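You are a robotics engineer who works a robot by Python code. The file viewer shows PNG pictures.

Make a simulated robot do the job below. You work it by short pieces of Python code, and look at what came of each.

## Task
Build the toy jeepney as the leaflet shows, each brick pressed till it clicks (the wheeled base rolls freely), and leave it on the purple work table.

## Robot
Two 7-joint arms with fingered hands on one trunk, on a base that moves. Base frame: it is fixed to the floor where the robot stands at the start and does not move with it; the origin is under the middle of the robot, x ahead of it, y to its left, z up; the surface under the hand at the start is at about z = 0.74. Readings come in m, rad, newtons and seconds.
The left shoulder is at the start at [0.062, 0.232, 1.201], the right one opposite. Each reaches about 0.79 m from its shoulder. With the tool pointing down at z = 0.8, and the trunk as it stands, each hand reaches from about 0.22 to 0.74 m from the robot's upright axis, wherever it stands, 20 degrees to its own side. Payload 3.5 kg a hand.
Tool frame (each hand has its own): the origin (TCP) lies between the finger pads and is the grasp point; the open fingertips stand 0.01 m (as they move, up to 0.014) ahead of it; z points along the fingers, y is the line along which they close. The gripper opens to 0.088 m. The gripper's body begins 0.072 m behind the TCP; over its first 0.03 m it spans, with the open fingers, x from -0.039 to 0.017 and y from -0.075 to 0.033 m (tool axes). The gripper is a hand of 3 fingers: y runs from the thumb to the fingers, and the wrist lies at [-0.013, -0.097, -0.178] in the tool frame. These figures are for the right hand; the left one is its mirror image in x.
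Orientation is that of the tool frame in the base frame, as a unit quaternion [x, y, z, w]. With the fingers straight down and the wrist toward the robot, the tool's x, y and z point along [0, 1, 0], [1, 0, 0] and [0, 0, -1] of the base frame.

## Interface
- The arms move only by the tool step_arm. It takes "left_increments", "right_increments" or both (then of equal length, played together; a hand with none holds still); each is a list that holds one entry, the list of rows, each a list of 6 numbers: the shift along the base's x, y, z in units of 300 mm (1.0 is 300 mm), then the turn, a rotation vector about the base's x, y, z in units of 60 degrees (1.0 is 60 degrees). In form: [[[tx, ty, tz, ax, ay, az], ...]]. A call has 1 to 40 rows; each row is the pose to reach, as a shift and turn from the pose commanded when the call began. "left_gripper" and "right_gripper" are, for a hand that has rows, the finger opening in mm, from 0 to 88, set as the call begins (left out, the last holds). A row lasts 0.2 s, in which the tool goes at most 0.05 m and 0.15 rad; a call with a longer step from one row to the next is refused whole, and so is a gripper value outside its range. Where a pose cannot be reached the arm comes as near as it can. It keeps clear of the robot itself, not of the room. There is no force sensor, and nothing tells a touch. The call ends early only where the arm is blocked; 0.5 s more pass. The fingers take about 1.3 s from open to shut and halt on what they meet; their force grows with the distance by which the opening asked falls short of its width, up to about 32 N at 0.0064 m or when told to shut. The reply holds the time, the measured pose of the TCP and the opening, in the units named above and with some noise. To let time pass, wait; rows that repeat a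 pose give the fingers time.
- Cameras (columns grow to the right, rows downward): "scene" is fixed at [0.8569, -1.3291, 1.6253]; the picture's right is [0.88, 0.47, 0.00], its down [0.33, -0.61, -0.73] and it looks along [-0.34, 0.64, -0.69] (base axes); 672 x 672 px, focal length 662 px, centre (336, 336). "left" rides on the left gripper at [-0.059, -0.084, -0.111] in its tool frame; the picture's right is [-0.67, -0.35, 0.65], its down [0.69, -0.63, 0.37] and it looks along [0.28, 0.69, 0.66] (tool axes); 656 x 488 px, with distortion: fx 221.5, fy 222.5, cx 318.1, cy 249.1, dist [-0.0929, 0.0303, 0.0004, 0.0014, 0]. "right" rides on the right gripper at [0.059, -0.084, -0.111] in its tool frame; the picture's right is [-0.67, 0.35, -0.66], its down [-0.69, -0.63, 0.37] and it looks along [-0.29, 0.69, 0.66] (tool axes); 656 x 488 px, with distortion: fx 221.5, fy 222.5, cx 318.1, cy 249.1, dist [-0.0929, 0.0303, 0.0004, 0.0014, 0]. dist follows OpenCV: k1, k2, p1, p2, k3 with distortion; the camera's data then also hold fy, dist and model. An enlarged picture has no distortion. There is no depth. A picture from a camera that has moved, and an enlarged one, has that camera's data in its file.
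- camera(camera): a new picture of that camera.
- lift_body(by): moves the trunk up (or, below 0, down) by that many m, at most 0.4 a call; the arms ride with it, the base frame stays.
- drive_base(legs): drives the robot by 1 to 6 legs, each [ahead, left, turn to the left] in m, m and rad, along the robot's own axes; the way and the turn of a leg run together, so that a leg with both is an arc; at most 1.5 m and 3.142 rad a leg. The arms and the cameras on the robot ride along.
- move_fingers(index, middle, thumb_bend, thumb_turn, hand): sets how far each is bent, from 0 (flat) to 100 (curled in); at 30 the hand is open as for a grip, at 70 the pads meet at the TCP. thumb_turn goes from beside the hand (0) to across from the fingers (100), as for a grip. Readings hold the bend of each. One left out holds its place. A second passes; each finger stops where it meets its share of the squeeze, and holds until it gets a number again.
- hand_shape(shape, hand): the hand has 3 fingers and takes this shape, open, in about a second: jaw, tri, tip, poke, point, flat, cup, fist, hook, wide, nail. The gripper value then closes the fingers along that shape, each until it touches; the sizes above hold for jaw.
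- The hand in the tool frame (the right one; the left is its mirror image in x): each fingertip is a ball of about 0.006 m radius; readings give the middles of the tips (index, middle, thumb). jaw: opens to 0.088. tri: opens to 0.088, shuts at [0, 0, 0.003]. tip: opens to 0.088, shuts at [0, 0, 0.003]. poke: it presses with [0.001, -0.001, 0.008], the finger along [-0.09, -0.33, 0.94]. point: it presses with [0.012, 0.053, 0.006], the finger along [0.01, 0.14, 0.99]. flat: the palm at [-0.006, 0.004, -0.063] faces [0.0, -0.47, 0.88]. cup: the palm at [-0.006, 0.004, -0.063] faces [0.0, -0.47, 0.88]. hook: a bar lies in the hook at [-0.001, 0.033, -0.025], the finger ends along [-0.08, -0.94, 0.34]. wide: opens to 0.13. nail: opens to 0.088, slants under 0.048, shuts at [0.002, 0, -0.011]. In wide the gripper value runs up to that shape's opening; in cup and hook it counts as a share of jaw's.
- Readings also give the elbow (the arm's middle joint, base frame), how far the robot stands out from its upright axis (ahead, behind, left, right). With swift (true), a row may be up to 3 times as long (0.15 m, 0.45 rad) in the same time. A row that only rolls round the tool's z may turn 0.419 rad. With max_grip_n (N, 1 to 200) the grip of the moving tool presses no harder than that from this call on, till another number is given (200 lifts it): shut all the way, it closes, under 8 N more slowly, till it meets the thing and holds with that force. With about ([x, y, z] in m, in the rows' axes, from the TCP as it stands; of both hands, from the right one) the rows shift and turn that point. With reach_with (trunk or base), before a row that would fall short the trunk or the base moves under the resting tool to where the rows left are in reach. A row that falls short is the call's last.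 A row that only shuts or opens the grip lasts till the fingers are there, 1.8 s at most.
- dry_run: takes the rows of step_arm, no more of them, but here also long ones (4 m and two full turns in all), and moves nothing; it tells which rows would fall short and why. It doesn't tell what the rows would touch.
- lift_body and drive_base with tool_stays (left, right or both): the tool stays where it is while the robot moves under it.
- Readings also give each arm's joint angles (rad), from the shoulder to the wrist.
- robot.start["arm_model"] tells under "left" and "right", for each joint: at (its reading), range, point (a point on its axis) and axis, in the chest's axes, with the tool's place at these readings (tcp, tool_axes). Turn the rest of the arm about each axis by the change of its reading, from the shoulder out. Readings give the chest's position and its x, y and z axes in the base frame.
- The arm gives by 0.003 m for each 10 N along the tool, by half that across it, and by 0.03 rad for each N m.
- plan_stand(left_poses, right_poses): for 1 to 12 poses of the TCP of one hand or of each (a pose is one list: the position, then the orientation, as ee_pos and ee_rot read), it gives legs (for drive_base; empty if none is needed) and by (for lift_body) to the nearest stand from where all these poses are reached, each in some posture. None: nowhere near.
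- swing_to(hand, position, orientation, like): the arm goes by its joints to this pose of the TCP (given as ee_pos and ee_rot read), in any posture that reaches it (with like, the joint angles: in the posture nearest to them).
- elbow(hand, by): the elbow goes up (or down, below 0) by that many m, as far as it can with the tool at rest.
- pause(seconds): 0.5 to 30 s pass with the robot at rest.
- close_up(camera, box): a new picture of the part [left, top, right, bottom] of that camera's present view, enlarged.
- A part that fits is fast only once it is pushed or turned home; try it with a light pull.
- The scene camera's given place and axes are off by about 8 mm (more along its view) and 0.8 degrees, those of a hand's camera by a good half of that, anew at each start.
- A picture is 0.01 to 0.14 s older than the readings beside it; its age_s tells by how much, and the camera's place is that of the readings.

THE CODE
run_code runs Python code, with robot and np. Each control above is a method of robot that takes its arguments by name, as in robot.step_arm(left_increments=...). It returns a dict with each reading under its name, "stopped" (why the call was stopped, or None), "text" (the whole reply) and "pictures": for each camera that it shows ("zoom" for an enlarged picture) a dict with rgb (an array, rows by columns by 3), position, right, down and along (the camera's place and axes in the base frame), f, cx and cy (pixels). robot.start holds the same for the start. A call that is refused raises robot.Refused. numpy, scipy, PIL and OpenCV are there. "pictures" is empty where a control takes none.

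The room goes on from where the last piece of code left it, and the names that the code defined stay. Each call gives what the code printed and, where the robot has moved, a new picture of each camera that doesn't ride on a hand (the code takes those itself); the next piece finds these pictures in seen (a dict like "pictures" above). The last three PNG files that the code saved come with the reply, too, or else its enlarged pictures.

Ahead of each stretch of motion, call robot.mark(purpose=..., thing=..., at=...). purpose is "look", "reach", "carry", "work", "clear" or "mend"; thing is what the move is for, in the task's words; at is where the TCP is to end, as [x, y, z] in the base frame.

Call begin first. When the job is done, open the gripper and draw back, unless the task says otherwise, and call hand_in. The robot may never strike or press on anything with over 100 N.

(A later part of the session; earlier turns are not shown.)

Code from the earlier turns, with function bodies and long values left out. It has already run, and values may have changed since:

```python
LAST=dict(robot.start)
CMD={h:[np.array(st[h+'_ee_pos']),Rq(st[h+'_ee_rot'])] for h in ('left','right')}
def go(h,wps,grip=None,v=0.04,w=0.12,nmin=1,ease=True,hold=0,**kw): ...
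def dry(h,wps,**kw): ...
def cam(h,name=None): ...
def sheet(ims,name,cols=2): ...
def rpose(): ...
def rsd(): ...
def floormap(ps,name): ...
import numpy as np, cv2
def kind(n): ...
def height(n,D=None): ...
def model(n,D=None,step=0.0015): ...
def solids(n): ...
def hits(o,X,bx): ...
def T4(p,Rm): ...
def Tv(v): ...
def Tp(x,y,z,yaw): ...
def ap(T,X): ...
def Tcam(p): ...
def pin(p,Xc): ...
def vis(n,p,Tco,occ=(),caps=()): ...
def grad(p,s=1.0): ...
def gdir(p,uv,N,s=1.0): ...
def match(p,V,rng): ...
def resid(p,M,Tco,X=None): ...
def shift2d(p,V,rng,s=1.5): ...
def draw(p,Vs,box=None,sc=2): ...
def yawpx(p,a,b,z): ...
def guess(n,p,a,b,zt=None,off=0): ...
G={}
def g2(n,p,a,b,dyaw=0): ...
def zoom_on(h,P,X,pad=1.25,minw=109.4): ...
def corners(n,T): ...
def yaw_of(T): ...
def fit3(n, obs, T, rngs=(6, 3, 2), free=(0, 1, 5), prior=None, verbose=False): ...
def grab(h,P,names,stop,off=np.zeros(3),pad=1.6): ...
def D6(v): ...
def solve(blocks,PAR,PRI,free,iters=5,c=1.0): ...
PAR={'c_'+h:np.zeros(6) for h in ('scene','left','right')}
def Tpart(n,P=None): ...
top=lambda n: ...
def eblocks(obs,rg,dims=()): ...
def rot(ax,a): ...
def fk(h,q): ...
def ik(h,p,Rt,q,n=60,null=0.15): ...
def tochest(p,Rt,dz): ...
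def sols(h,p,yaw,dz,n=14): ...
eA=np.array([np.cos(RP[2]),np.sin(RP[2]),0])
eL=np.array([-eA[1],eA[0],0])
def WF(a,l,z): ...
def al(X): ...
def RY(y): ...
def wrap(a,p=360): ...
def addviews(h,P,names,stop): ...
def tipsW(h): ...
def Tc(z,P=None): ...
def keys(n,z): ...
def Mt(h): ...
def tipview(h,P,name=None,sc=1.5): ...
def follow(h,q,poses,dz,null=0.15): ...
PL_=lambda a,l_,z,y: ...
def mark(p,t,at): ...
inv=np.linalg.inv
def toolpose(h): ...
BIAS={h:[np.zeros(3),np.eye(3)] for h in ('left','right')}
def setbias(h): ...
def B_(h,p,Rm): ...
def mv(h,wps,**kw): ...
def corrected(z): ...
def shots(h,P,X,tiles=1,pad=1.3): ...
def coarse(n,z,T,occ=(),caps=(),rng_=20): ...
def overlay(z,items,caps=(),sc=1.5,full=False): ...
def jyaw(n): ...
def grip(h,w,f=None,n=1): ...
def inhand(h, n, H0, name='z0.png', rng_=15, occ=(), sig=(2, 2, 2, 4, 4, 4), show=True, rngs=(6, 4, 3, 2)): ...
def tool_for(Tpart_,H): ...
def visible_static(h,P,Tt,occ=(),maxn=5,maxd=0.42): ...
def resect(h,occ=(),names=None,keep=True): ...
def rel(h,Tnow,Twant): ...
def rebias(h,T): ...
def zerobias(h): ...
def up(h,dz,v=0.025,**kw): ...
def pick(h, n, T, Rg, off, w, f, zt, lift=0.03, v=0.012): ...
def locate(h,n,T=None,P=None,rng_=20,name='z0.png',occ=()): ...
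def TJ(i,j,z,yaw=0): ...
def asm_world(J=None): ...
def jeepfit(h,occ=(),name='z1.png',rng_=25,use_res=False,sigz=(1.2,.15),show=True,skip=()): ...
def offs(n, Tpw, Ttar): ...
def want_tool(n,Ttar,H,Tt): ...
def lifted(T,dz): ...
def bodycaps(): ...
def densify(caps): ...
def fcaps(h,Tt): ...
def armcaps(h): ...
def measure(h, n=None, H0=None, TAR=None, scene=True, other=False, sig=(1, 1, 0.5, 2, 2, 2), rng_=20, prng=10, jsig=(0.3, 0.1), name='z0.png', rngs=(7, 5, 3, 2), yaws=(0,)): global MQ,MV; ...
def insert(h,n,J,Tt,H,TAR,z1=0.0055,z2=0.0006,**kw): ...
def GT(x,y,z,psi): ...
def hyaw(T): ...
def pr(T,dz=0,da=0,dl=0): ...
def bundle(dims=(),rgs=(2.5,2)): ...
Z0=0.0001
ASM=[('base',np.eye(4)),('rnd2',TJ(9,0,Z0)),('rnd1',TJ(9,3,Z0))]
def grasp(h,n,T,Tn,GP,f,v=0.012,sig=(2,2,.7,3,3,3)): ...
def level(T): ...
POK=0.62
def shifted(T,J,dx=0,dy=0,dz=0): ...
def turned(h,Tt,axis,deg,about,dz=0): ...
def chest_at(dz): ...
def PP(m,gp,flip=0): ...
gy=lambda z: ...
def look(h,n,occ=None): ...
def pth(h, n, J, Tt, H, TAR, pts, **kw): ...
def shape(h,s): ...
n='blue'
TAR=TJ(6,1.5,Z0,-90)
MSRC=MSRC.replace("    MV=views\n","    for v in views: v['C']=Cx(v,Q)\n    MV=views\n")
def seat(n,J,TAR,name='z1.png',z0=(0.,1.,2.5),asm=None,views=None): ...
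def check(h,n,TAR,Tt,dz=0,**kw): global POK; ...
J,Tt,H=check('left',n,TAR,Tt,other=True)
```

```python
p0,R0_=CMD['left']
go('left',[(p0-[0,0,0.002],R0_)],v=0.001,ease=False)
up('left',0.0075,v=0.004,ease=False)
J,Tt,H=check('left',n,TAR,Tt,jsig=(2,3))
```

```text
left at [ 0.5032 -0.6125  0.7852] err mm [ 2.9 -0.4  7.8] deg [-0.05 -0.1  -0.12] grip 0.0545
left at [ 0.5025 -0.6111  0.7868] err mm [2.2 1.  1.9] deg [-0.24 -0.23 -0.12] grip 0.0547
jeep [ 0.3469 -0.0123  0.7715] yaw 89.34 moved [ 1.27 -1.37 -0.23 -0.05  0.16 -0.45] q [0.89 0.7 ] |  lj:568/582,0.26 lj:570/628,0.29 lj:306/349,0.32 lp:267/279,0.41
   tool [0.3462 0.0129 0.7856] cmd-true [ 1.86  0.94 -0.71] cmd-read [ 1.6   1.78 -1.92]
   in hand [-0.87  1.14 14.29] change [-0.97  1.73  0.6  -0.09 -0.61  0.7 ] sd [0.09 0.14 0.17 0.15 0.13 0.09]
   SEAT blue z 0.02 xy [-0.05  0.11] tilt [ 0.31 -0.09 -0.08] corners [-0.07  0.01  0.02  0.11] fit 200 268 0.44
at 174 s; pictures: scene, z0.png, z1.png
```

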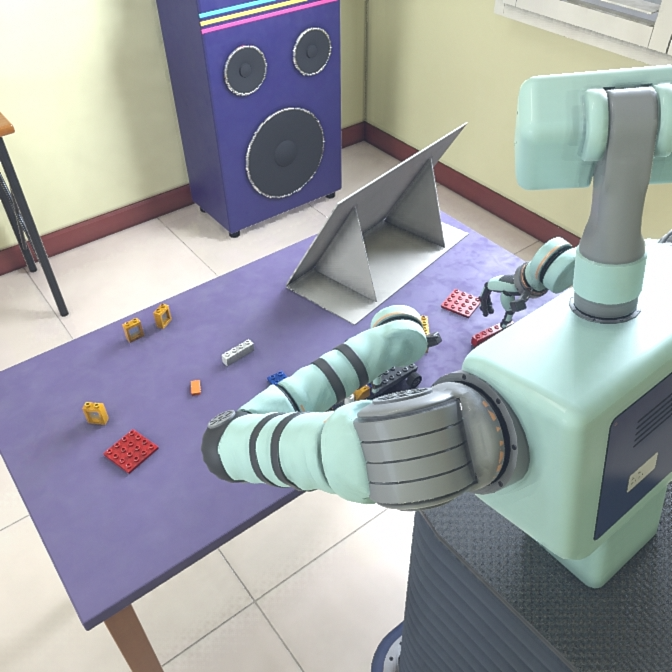

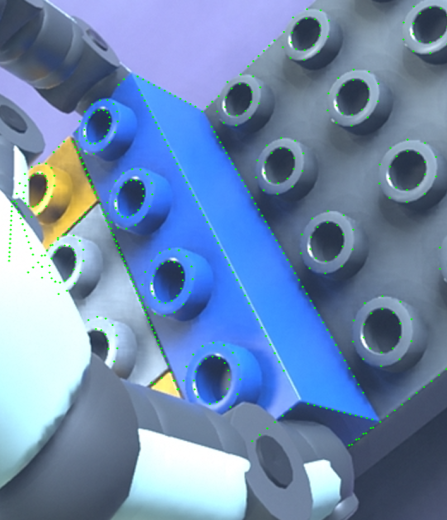

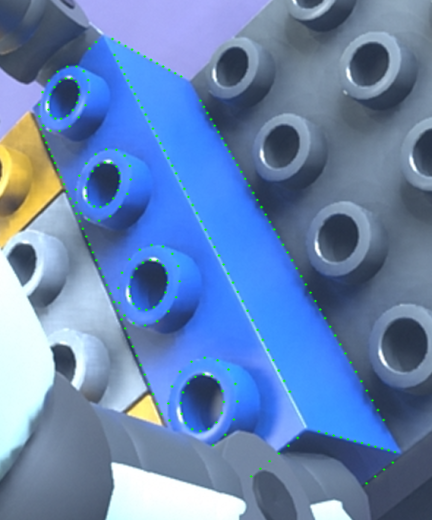

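```python
ASM.append((n,TAR))
mark('clear','blue 1x4 brick',Tt[:3,3]+[0,0,0.038])
grip('left',78); up('left',0.038)
n='red1'; G[n]=G[n]@Tp(0,0,0,np.pi); PAR['p_red1'][2]+=180
GP=GT(-0.001,0.0,0.0175,-90); Tg=G[n]@GP; print(hyaw(Tg))
mark('reach','red 1x6 brick',Tg[:3,3])
shape('left','jaw')
BIAS['left']=[eA*0.0025+eL*0.0005+[0,0,-0.002],np.eye(3)]
mv('left',[(WF(0.38,0.10,0.825),RY(0)),pr(Tg,0.05,0,-0.01),pr(Tg,0.028)],grip=30,v=0.035)
T,Tn=look('left',n)
Tw,HELD=grasp('left',n,T,Tn,GP,14)
```

```text
grip 0.0778 tips [[0.0007, 0.0444, 0.0027], [0.0068, -0.003, -0.0411], [-0.0002, -0.0454, 0.0016]] bend [34.0, 94.0, 35.0, 98.0] t 175.3
left at [ 0.5026 -0.6122  0.8244] err mm [ 2.3 -0.1  1.5] deg [-0.15 -0.17 -0.22] grip 0.0768
1.0968073734902646
jaw 0.0842 [[-0.0052, 0.0472, 0.0024], [0.0093, 0.0441, 0.0023], [0.0006, -0.0512, 0.0008]] [32.0, 36.0, 33.0, 97.0]
left at [ 0.3559 -0.7577  0.7844] err mm [4.4 0.2 0.9] deg [-0.13 -0.22 -0.13] grip 0.0313
   true [0.4235 0.204  0.7837] miss mm [-1.3 -2.  -1.8] [-0.14  0.01 -0.05] elbow [0.17 0.46 0.99] q [ 0.9  1.  -1.   2.   0.9 -1.5  1.7]
red1 at [0.4254 0.2067 0.74  ] yaw 91.11 moved mm [ 0.6 -0.4] 0.01 fit [259.     0.45   0.93]
resect ['red1', 'bplate', 'white'] res [0.23, 0.29, 0.29] sd [0.06 0.11 0.08 0.03 0.02 0.02]
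   true [0.4226 0.2043 0.7843] | cam-true [ 0.9 -0.3 -0.6] | read-true [0.7 0.3 0.1] | cmd-true [ 4.7  2.2 -0.8] rot [-0.05 -0.04 -0.04]
red1 at [0.4248 0.2071 0.74  ] yaw 91.06 moved mm [0. 0.] -0.04 fit [259.     0.24   0.92]
left at [ 0.3503 -0.7598  0.7583] err mm [ 1.6 -1.2  1.6] deg [ 0.06 -0.   -0.23] grip 0.0313
grip 0.0125 tips [[-0.0051, 0.011, 0.0024], [0.0085, 0.0126, 0.0023], [-0.0008, -0.0116, 0.0025]] bend [66.0, 65.0, 64.0, 100.0] t 183.0
red1 in hand: change mm/deg [-0.26  1.14  0.01  2.13  0.43 -0.01] sd [0.09 0.11 0.14 0.16 0.27 0.23] fit 222 0.2 0.95
at 183 s; pictures: scene, z0.png
```

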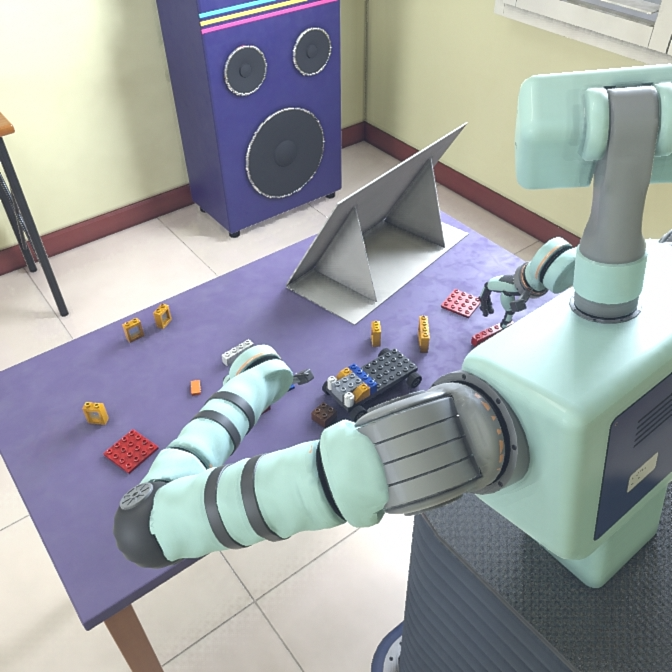

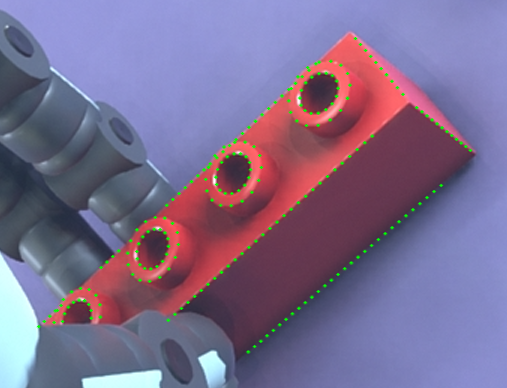

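```python
def carry(h,n,thing,Tw,HELD,TAR,via,dx=0,dy=0,zh=0.011,zu=0.045,lift=0.05,**kw):
    Jb=G['base']; Tpl=shifted(Jb@TAR,Jb,dx,dy)@inv(HELD); print('place yaw',round(hyaw(Tpl),1))
    mark('carry',thing,(Jb@TAR@inv(HELD))[:3,3])
    wps=[pr(Tw,lift)]+via+[pr(Tpl,zu),pr(Tpl,zh)]
    t=dry(h,wps+[pr(Tpl)]); assert 'every' in t,t
    mv(h,wps,v=0.03,w=0.12)
    return measure(h,n,HELD,TAR,name='z1.png',sig=(1.5,1.5,.7,3,4,4),**kw)
TAR=TJ(2.5,0,Z0)
J,Tt,H=carry('left',n,'red 1x6 brick',Tw,HELD,TAR,[(WF(0.405,0.11,0.832),RY(0))],dx=-0.007,other=True)
```

```text
place yaw -0.7
left at [ 0.5065 -0.543   0.8005] err mm [ 1.8 -0.4  2.2] deg [-0.04 -0.3   0.07] grip 0.0123
   true [ 0.3696 -0.0517  0.7992] miss mm [ 0.6  0.5 -1. ] [ 0.01 -0.2  -0.02] elbow [0.26 0.25 0.96] q [ 1.1  0.3 -1.2  1.8  1.  -2.1  2.2]
jeep [ 0.346  -0.012   0.7717] yaw 89.14 moved [-0.9   0.34 -0.03 -0.02 -0.02 -0.21] q [0.88 0.89] |  lj:415/435,0.32 lj:525/546,0.34 lj:410/420,0.39 lp:219/234,0.22 sj:356/366,0.20
   tool [ 0.3695 -0.0523  0.8002] cmd-true [ 2.03  0.55 -1.93] cmd-read [ 1.85  0.32 -2.24]
   in hand [ 0.29  0.56 17.66] change [-0.5  -0.18  0.16  0.25 -0.07 -1.77] sd [0.08 0.11 0.15 0.16 0.3  0.24]
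   >> red1 off mm [-7.91 -1.24 10.76] deg [0.53 0.44 1.92]
at 187 s; pictures: scene, z1.png
```

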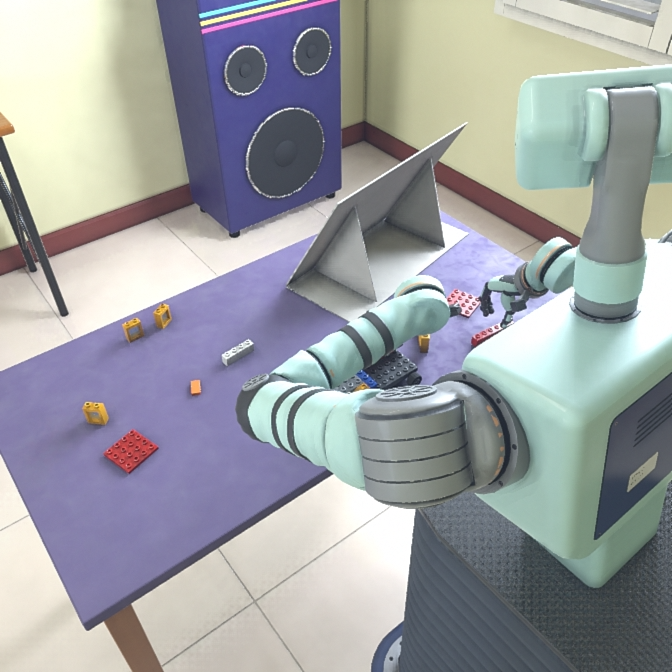

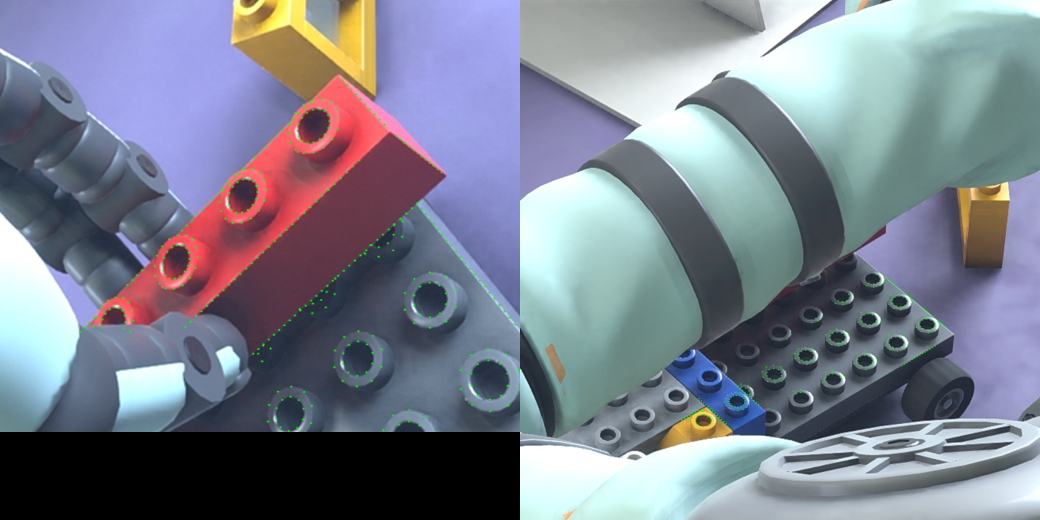

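```python
pth('left',n,J,Tt,H,TAR,[(-3,0,7.5,0,0,0,2),(-1.3,0,5.8,0,0,0,2)])
J,Tt,H=measure('left',n,H,TAR,name='z1.png',sig=(1,1,.5,2,2,2))
```

```text
grip 0.0123 q [ 1.15  0.34 -1.24  1.85  1.   -2.05  2.21]
jeep [ 0.3459 -0.0119  0.7718] yaw 89.15 moved [-0.1   0.07  0.07  0.    0.01  0.01] q [0.87 0.9 ] |  lj:385/396,0.37 lj:498/508,0.35 lj:391/407,0.37 lp:216/231,0.19 sj:325/334,0.18
   tool [ 0.3671 -0.046   0.795 ] cmd-true [ 3.1   0.82 -1.71] cmd-read [ 3.23  1.37 -2.71]
   in hand [ 0.31  0.48 17.58] change [-0.   -0.08 -0.08  0.03  0.12 -0.15] sd [0.08 0.12 0.15 0.17 0.29 0.24]
   >> red1 off mm [-1.61  0.94  5.59] deg [-0.41 -0.19  0.15]
at 188 s; pictures: scene, z1.png
```

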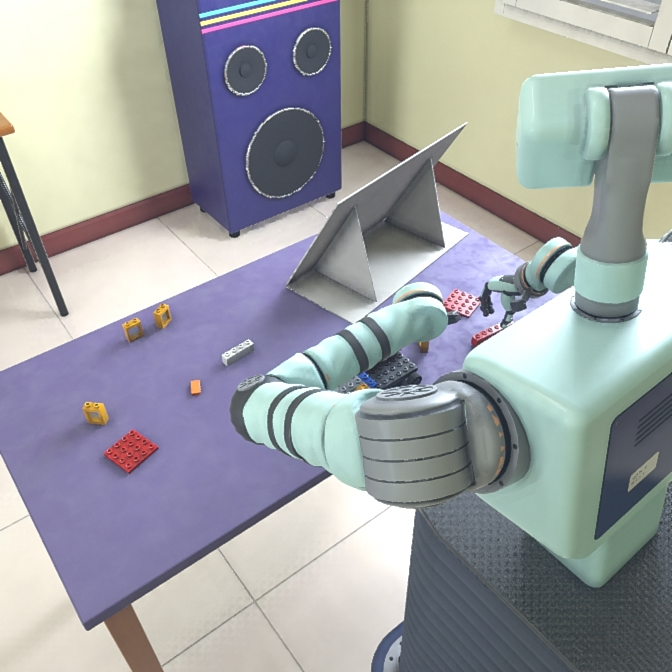

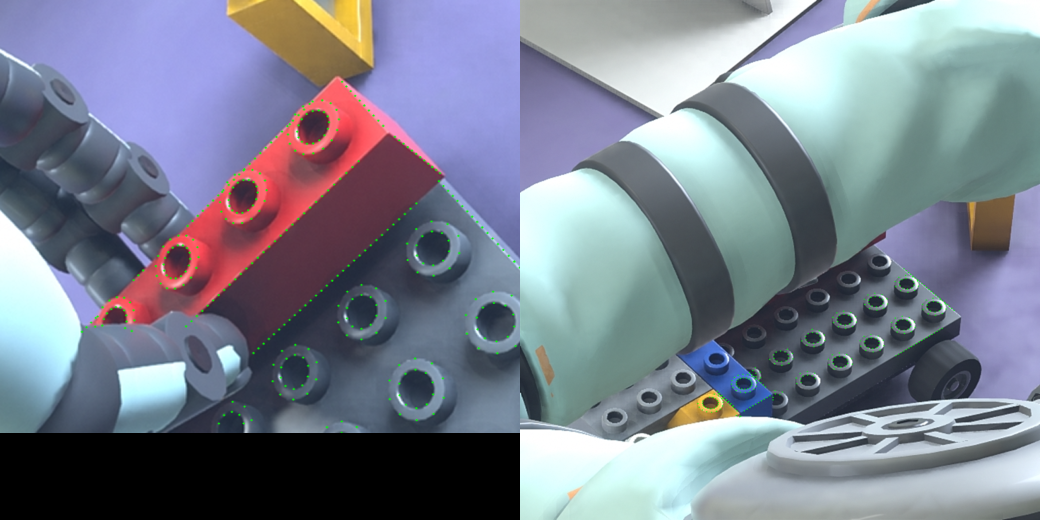

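```python
mark('work','red 1x6 brick',want_tool(n,J@TAR,H,Tt)[:3,3])
pth('left',n,J,Tt,H,TAR,[(-0.2,0,5.2,0,0,0,3),(-0.15,0,1.5,0,0,0,3)])
J,Tt,H=measure('left',n,H,TAR,name='z1.png',sig=(1,1,.7,3,2,2),jsig=(.5,.5))
```

```text
grip 0.0126 q [ 1.14  0.35 -1.24  1.85  0.99 -2.03  2.2 ]
jeep [ 0.346  -0.0123  0.7718] yaw 89.2 moved [ 0.1  -0.41  0.08 -0.01 -0.08  0.05] q [0.89 0.91] |  lj:386/395,0.37 lj:484/496,0.35 lj:384/391,0.35 lp:218/231,0.20 sj:333/344,0.17
   tool [ 0.3684 -0.0446  0.7925] cmd-true [ 2.9   0.92 -3.25] cmd-read [ 1.58  1.15 -2.79]
   in hand [ 0.3   0.53 17.2 ] change [-0.05 -0.01 -0.39 -0.37  0.26 -0.12] sd [0.08 0.12 0.16 0.17 0.3  0.25]
   >> red1 off mm [ 0.08 -0.14  3.38] deg [-0.39 -0.08  0.22]
at 190 s; pictures: scene, z1.png
```

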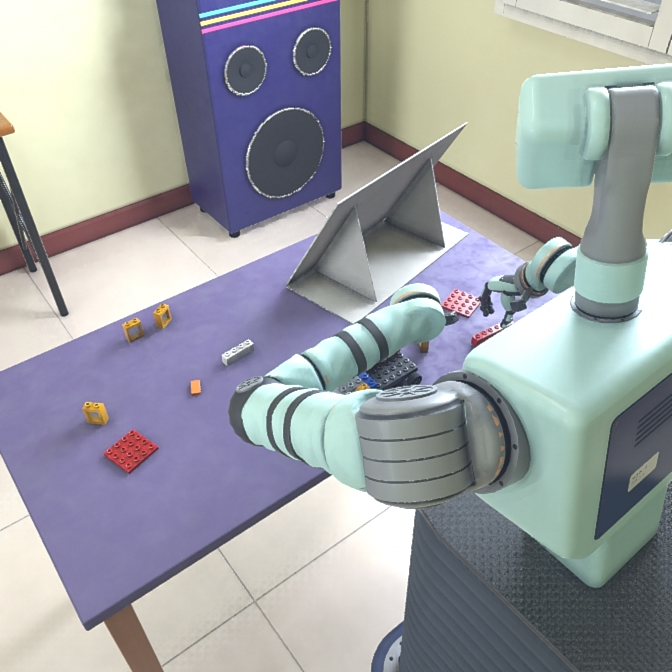

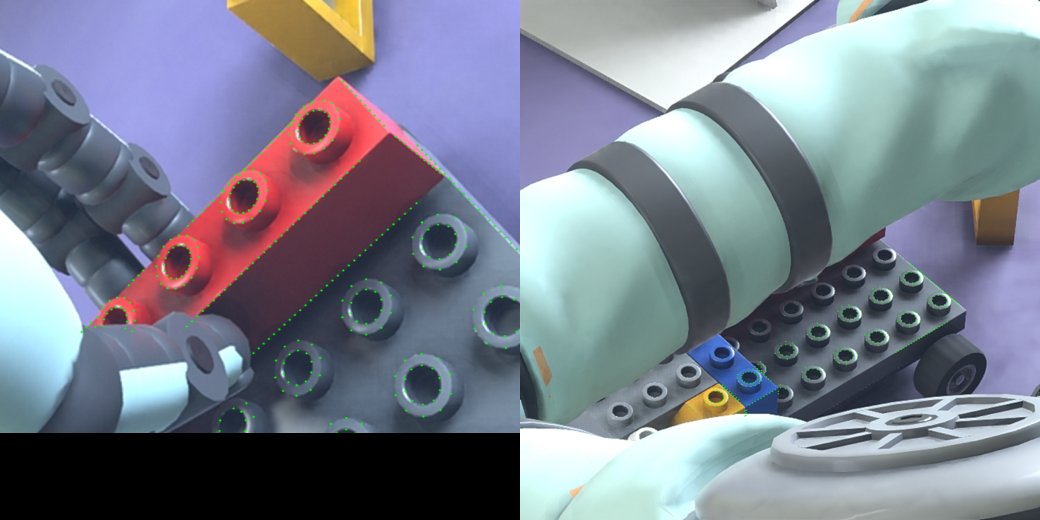

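```python
up('left',-0.0095,v=0.0016,ease=False,grip=0,max_grip_n=26)
J,Tt,H=check('left',n,TAR,Tt)
```

```text
left at [ 0.5041 -0.5492  0.788 ] err mm [2.4 0.8 8.3] deg [-0.07  0.22  0.25] grip 0.011
jeep [ 0.3458 -0.0135  0.772 ] yaw 89.21 moved [-0.17 -1.17  0.32  0.02 -0.05  0.01] q [0.89 0.88] |  lj:378/389,0.37 lj:475/484,0.32 lj:365/380,0.36 lp:217/234,0.21 sj:317/330,0.18
   tool [ 0.3685 -0.0452  0.7883] cmd-true [ 2.73  1.45 -8.56] cmd-read [ 1.88  1.72 -8.29]
   in hand [-0.39  0.45 16.19] change [-0.63  0.26 -0.12 -1.31  0.52 -0.29] sd [0.08 0.14 0.17 0.21 0.3  0.25]
   SEAT red1 z 0.24 xy [-0.01 -0.03] tilt [-1.06  0.11  0.06] corners [ 0.48  0.18  0.29 -0.01] fit 189 217 0.23
at 191 s; pictures: scene, z0.png, z1.png
```

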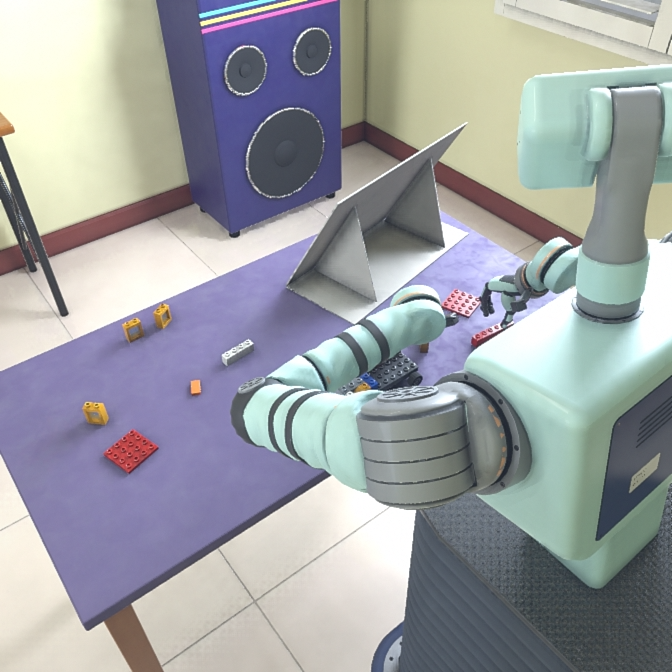

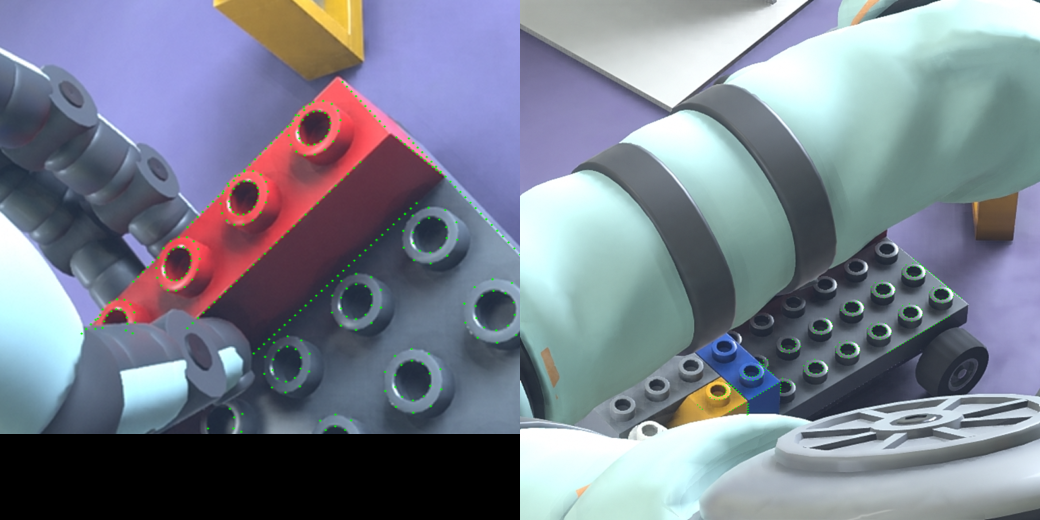

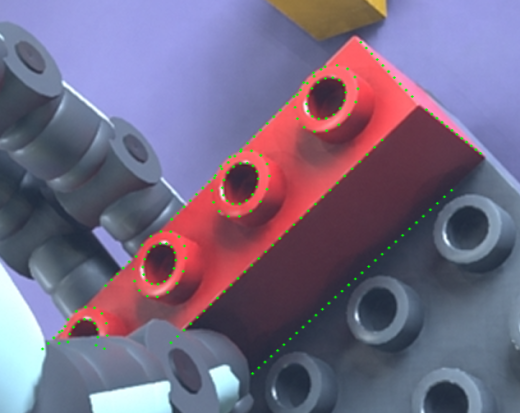

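```python
go('left',[turned('left',Tt,J[:3,0],1.5,(J@TAR)[:3,3],-0.0025)],v=0.0012,w=0.02,ease=False)
J,Tt,H=check('left',n,TAR,Tt)
```

```text
left at [ 0.5039 -0.5486  0.7878] err mm [ 2.6  1.3 10.6] deg [0.18 0.01 0.08] grip 0.0104
jeep [ 0.3461 -0.0135  0.7716] yaw 89.19 moved [ 0.32  0.02 -0.13 -0.   -0.02 -0.01] q [0.88 0.91] |  lj:372/384,0.38 lj:468/481,0.33 lj:359/370,0.36 lp:216/226,0.20 sj:380/393,0.17
   tool [ 0.3689 -0.0454  0.7871] cmd-true [ 2.76  1.67 -9.88] cmd-read [  1.88   2.18 -10.58]
   in hand [-0.1   0.71 15.49] change [-0.36  0.58  0.66 -0.46  0.37 -0.28] sd [0.08 0.14 0.17 0.2  0.3  0.25]
   SEAT red1 z 0.13 xy [-0.01 -0.02] tilt [-0.33  0.13  0.06] corners [ 0.29  0.19  0.07 -0.02] fit 184 216 0.19
at 192 s; pictures: scene, z0.png, z1.png
```

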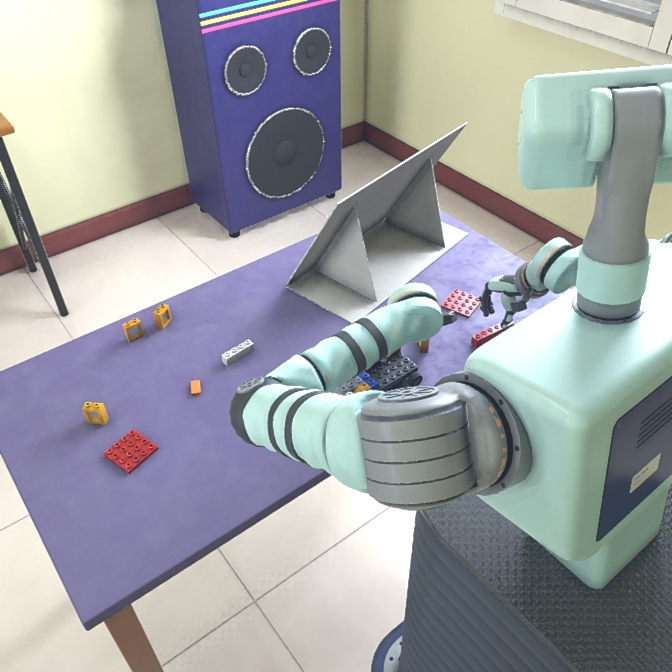

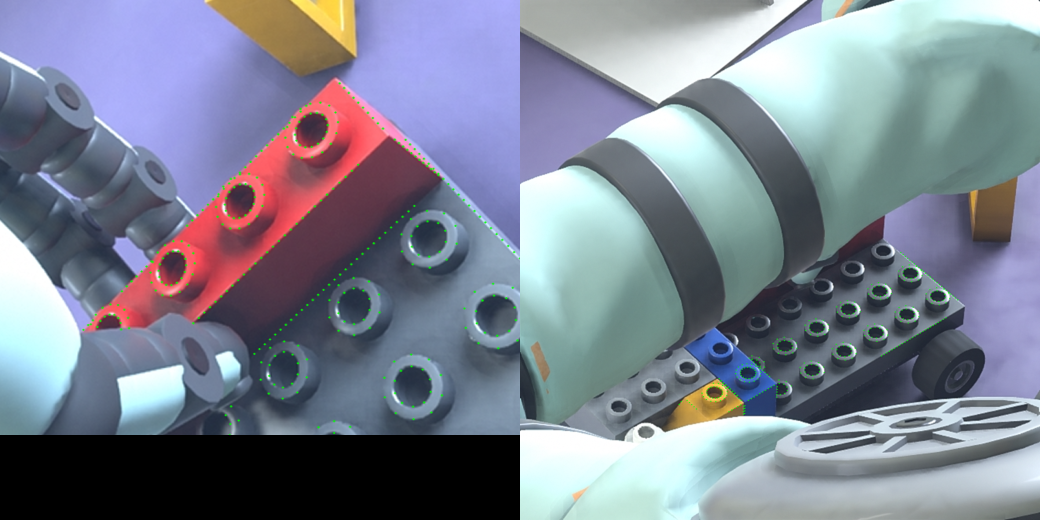

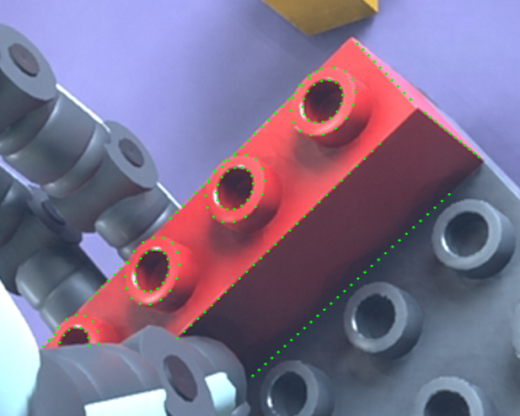

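```python
def pull(h,n,TAR,Tt,neutral,extra=0.0022):
    load=Tt[2,3]-CMD[h][0][2]+neutral
    up(h,load+extra,v=0.005,ease=False)
    return check(h,n,TAR,Tt,jsig=(2,3))
J,Tt,H=pull('left',n,TAR,Tt,-0.0017)
```

```text
left at [ 0.5038 -0.551   0.7897] err mm [ 2.5 -1.1  2.1] deg [-0.17 -0.07  0.14] grip 0.0097
jeep [ 0.3455 -0.0125  0.7723] yaw 88.79 moved [-0.66  1.02  0.57 -0.28  0.01 -0.4 ] q [0.88 0.9 ] |  lj:374/383,0.34 lj:476/485,0.32 lj:371/384,0.34 lp:217/225,0.20 sj:376/388,0.19
   tool [ 0.3681 -0.0444  0.7896] cmd-true [ 3.61  0.71 -2.01] cmd-read [ 2.73 -0.06 -2.1 ]
   in hand [-0.14  0.82 17.22] change [ 0.35 -0.82 -0.69 -0.54  0.11  0.06] sd [0.08 0.13 0.17 0.2  0.29 0.24]
   SEAT red1 z 0.15 xy [ 0.01 -0.02] tilt [-0.4   0.13  0.04] corners [ 0.32  0.21  0.09 -0.02] fit 182 215 0.19
at 193 s; pictures: scene, z0.png, z1.png
```

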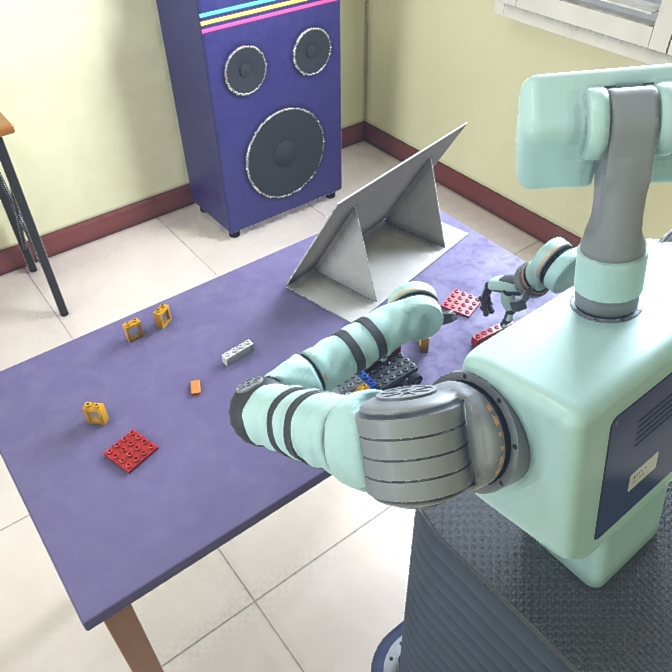

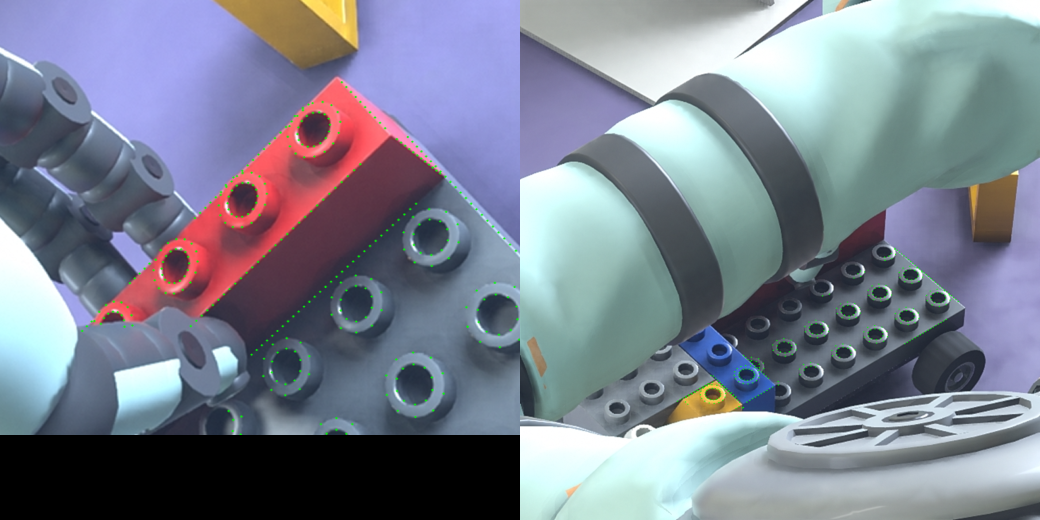

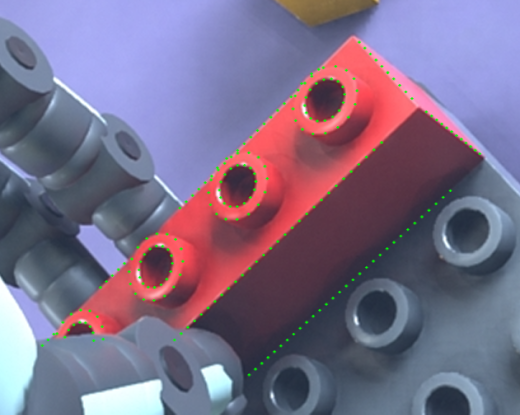

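```python
up('left',-0.0008,v=0.003,ease=False)
ASM.append((n,TAR))
mark('clear','red 1x6 brick',Tt[:3,3]+[0,0,0.038])
grip('left',28); up('left',0.04)
GPb=GT(0,0,0.006,90); Tgb=G['bplate']@GPb; print(hyaw(Tgb))
mark('reach','blue 2x3 plate',Tgb[:3,3])
shape('left','nail')
mv('left',[(WF(0.42,0.04,0.83),RY(-45)),pr(Tgb,0.06,0,0),pr(Tgb,0.035)],grip=43,v=0.035,w=0.13)
print(LAST['left_fingertips'],LAST['left_bend'])
P=cam('left'); tipview('left',P,'z2.png')
n='red2'
T,Tn=look('right',n)
```

```text
left at [ 0.5038 -0.551   0.7897] err mm [ 2.5 -1.1  2.9] deg [-0.18 -0.07 -0.01] grip 0.0097
grip 0.0285 tips [[-0.0049, 0.0196, 0.0034], [0.0104, 0.02, 0.0029], [0.0004, -0.022, 0.0027]] bend [57.0, 58.0, 57.0, 100.0] t 195.0
left at [ 0.5029 -0.5486  0.831 ] err mm [1.6 1.3 4.2] deg [-0.18 -0.07 -0.01] grip 0.0279
-95.0708762138502
nail 0.0776 [[-0.0004, 0.0493, 0.0019], [0.0082, -0.0026, -0.0362], [0.0, -0.0487, 0.002]] [31.0, 90.0, 34.0, 98.0]
left at [ 0.3599 -0.6572  0.7813] err mm [ 2.4 -0.9  2.3] deg [-0.03 -0.11 -0.04] grip 0.0428
   true [0.4612 0.109  0.7815] miss mm [ 1.8 -1.2  0.5] [ 0.17 -0.1  -0.11] elbow [0.25 0.37 1.  ] q [ 1.1  0.7 -1.   1.3  2.1 -1.3 -0.7]
[[-0.0005, 0.0271, -0.0114], [0.0075, -0.0032, -0.0385], [-0.0006, -0.0276, -0.0104]] [58.0, 93.0, 38.0, 100.0]
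red2 at [ 0.3059 -0.2865  0.74  ] yaw 83.86 moved mm [ 0.7 -1. ] -0.08 fit [266.     0.2    0.91]
resect ['red2', 'shield', 'rpl2', 'win4'] res [0.29, 0.49, 0.36, 0.44] sd [0.05 0.06 0.07 0.01 0.02 0.01]
   true [ 0.3052 -0.2847  0.7882] | cam-true [ 0.1 -0.7  1. ] | read-true [-0.1 -0.2  0.1] | cmd-true [ 2.8  2.3 -1.7] rot [ 0.01 -0.04  0.08]
red2 at [ 0.3053 -0.2855  0.74  ] yaw 83.98 moved mm [ 0. -0.] 0.04 fit [267.     0.28   0.96]
at 201 s; pictures: scene, z2.png, z0.png
```

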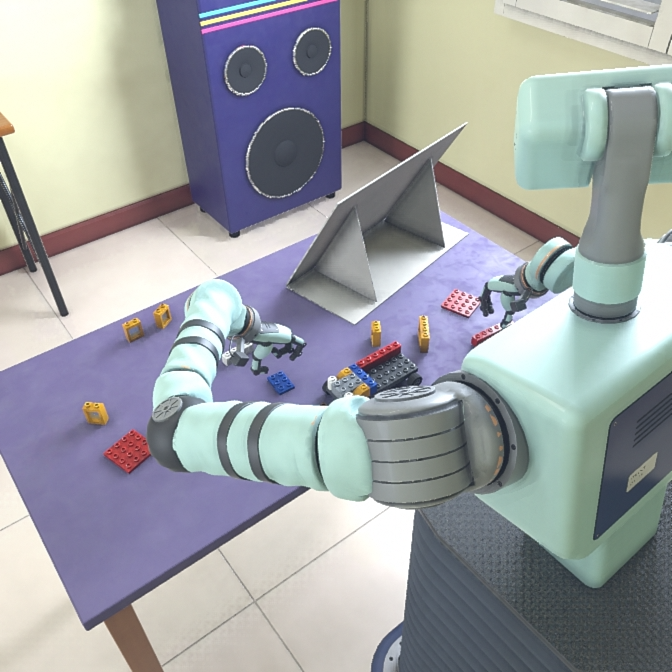

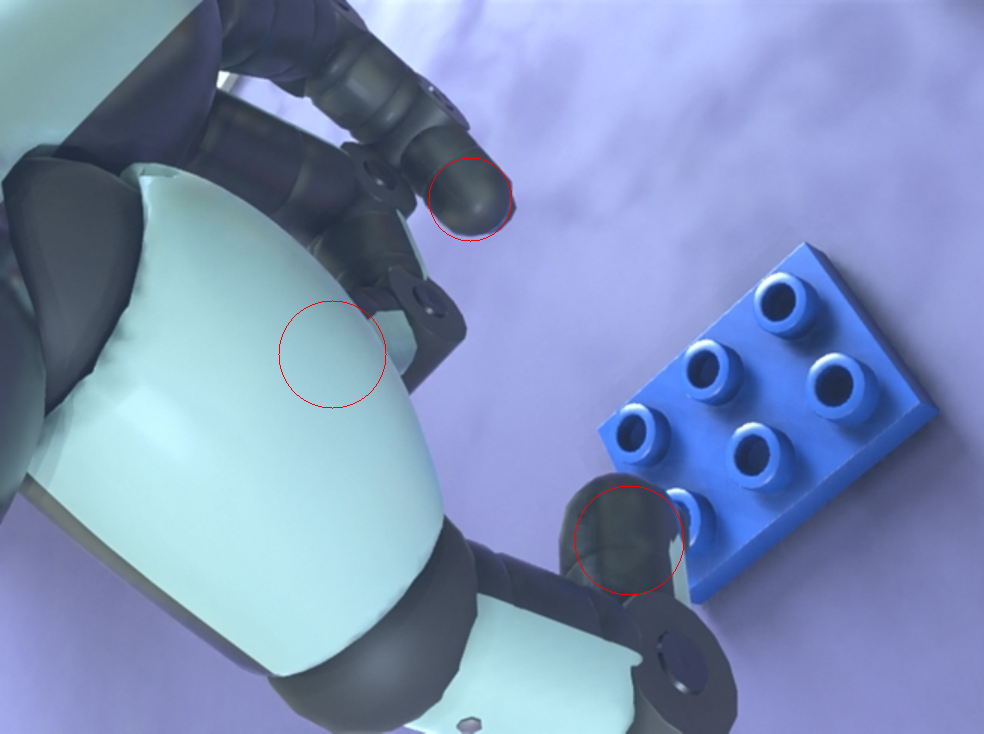

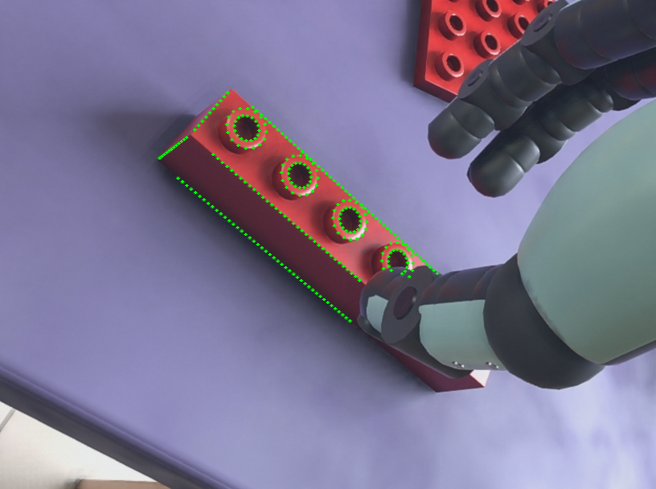

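```python
GP=GT(0.001,0.0,0.0175,-90)
mark('reach','red 1x6 brick',(Tn@GP)[:3,3])
Tw,HELD=grasp('right',n,T,Tn,GP,14)
assert 0.008<LAST['right_grip_width']<0.018
TAR=TJ(2.5,3,Z0); BIAS['right']=[eA*0.0028+eL*0.001+[0,0,-0.0015],np.eye(3)]
J,Tt,H=carry('right',n,'red 1x6 brick',Tw,HELD,TAR,[(WF(0.312,-0.19,0.815),RY(-3))],dx=-0.008,zu=0.026,other=True)
```

```text
right at [ 0.6567 -0.3557  0.7574] err mm [2.9 0.1 1.6] deg [-0.16  0.25 -0.1 ] grip 0.0299
grip 0.0114 tips [[0.0048, 0.0112, 0.0029], [-0.0105, 0.0127, 0.0031], [-0.0003, -0.0133, 0.0029]] bend [65.0, 65.0, 64.0, 100.0] t 204.2
red2 in hand: change mm/deg [-0.82  0.06 -0.01  0.87 -0.36  0.27] sd [0.1  0.12 0.14 0.18 0.28 0.24] fit 234 0.25 0.95
place yaw -0.9
right at [ 0.5515 -0.5648  0.8015] err mm [ 3.6 -0.8  2.7] deg [0.02 0.04 0.09] grip 0.0104
   true [ 0.3187 -0.0502  0.8009] miss mm [-1.7 -0.   0.6] [-0.07 -0.06  0.06] elbow [ 0.16 -0.32  0.87] q [ 0.7  0.4 -0.9  2.2  0.9 -2.3  2.1]
jeep [ 0.3453 -0.012   0.7716] yaw 88.53 moved [-0.17  0.43 -0.08 -0.02  0.01 -0.27] q [0.83 0.94] |  rj:316/407,0.30 rj:924/1027,0.29 rj:1121/1216,0.30 rp:221/225,0.23 sj:1212/1287,0.24 sp:230/246,0.17 lj:1149/1194,0.31 lj:1441/1505,0.29 lp:312/339,0.28
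   tool [ 0.3187 -0.0502  0.8012] cmd-true [ 4.64  0.99 -2.43] cmd-read [ 3.6   0.63 -2.7 ]
   in hand [-2.74  0.33 17.24] change [-0.48  0.58 -0.23  1.03 -2.25 -0.43] sd [0.03 0.05 0.06 0.09 0.05 0.05]
   >> red2 off mm [-9.4   1.07 12.23] deg [1.08 2.16 0.7 ]
at 207 s; pictures: scene, z0.png, z1.png
```

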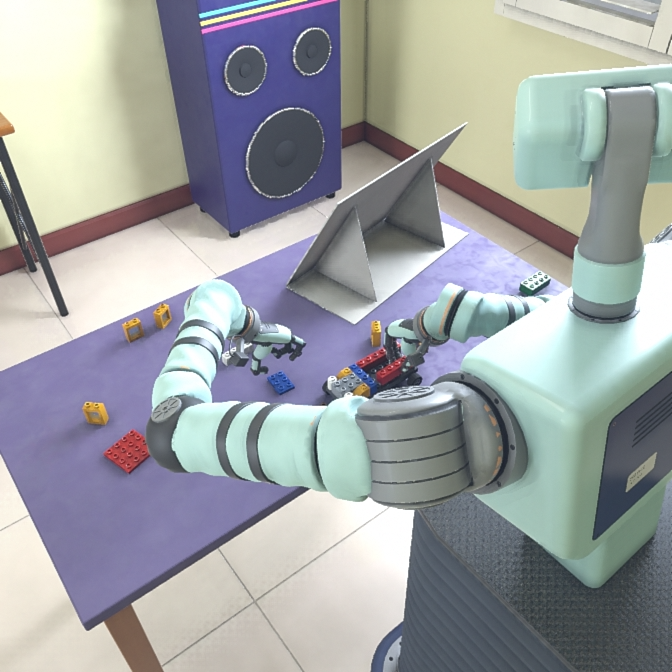

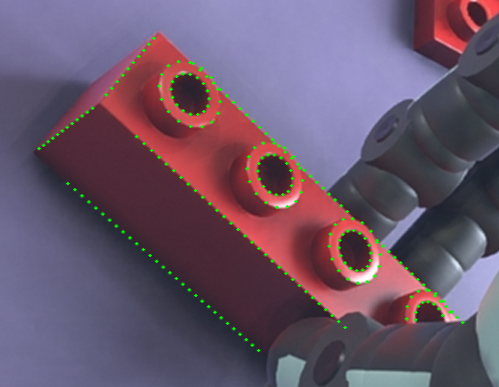

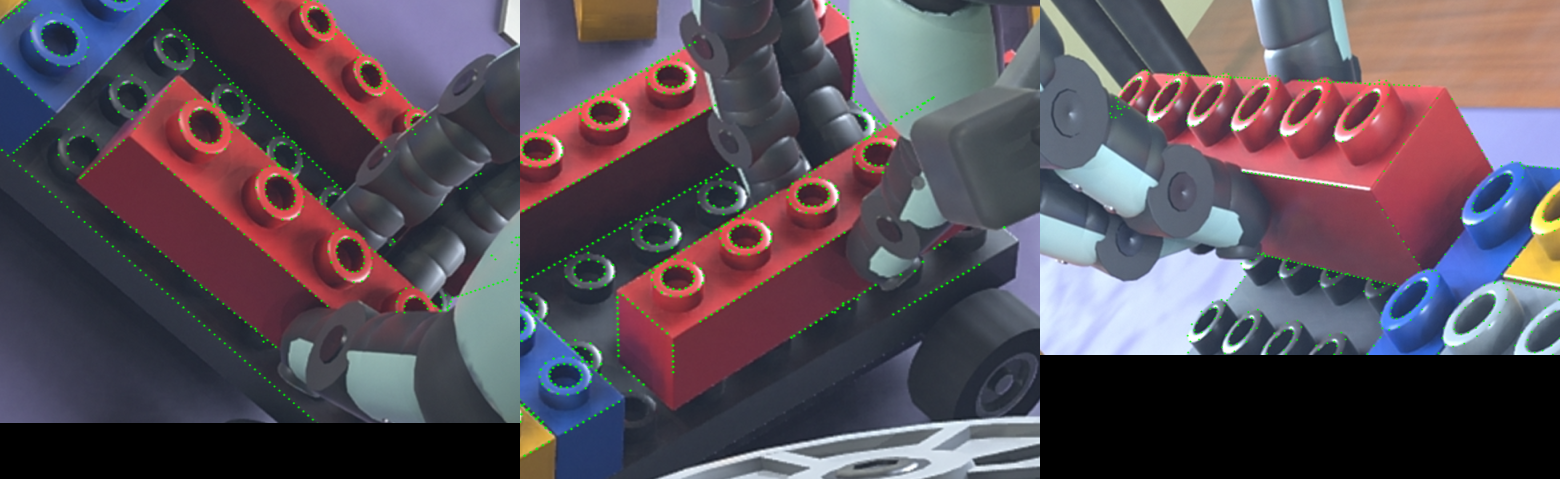

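```python
pth('right',n,J,Tt,H,TAR,[(-4,0,8,0,0,0,2),(-1.4,0,5.8,0,0,0,2)])
J,Tt,H=measure('right',n,H,TAR,name='z1.png',sig=(1,1,.5,2,2,2),other=True)
assert MQ[0]>0.7 and MQ[1]>0.7
mark('work','red 1x6 brick',want_tool(n,J@TAR,H,Tt)[:3,3])
pth('right',n,J,Tt,H,TAR,[(-0.2,0,5.2,0,0,0,3),(-0.15,0,1.5,0,0,0,3)])
J,Tt,H=measure('right',n,H,TAR,name='z0.png',sig=(1,1,.7,3,2,2),jsig=(.5,.5),other=True)
```

```text
grip 0.0104 q [ 0.68  0.45 -0.95  2.21  0.85 -2.25  2.05]
jeep [ 0.3453 -0.012   0.7717] yaw 88.5 moved [-0.03  0.02 -0.03 -0.04  0.   -0.02] q [0.81 0.96] |  rj:233/347,0.24 rj:842/977,0.27 rj:1099/1184,0.30 rp:223/225,0.22 sj:1115/1231,0.22 sp:203/232,0.15 lj:1123/1162,0.31 lj:1411/1468,0.30 lp:282/311,0.31
   tool [ 0.321  -0.0421  0.7942] cmd-true [ 3.24  0.29 -1.77] cmd-read [ 2.71 -0.12 -1.47]
   in hand [-2.7   0.36 17.24] change [ 0.04  0.03 -0.01 -0.04 -0.02 -0.03] sd [0.03 0.05 0.06 0.11 0.05 0.05]
   >> red2 off mm [-0.66 -1.49  5.08] deg [-0.13 -0.03  0.23]
grip 0.0105 q [ 0.68  0.44 -0.96  2.21  0.84 -2.26  2.06]
jeep [ 0.3449 -0.0112  0.772 ] yaw 88.49 moved [-0.34  0.8   0.28 -0.06  0.07 -0.01] q [0.83 0.86] |  rj:256/332,0.26 rj:855/978,0.28 rj:1096/1190,0.30 rp:221/224,0.33 sj:1096/1217,0.23 sp:199/221,0.16 lj:1115/1155,0.33 lj:1414/1471,0.32 lp:139/306,0.59
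   tool [ 0.319  -0.0406  0.7924] cmd-true [ 3.81 -0.65 -3.55] cmd-read [ 2.27  0.64 -3.75]
   in hand [-3.06  1.17 17.51] change [-0.32  0.67  0.27 -0.83 -0.22 -0.22] sd [0.04 0.05 0.07 0.12 0.06 0.06]
   >> red2 off mm [-0.36 -0.61  2.68] deg [-1.01  0.16 -0.02]
at 210 s; pictures: scene, z1.png, z0.png
```

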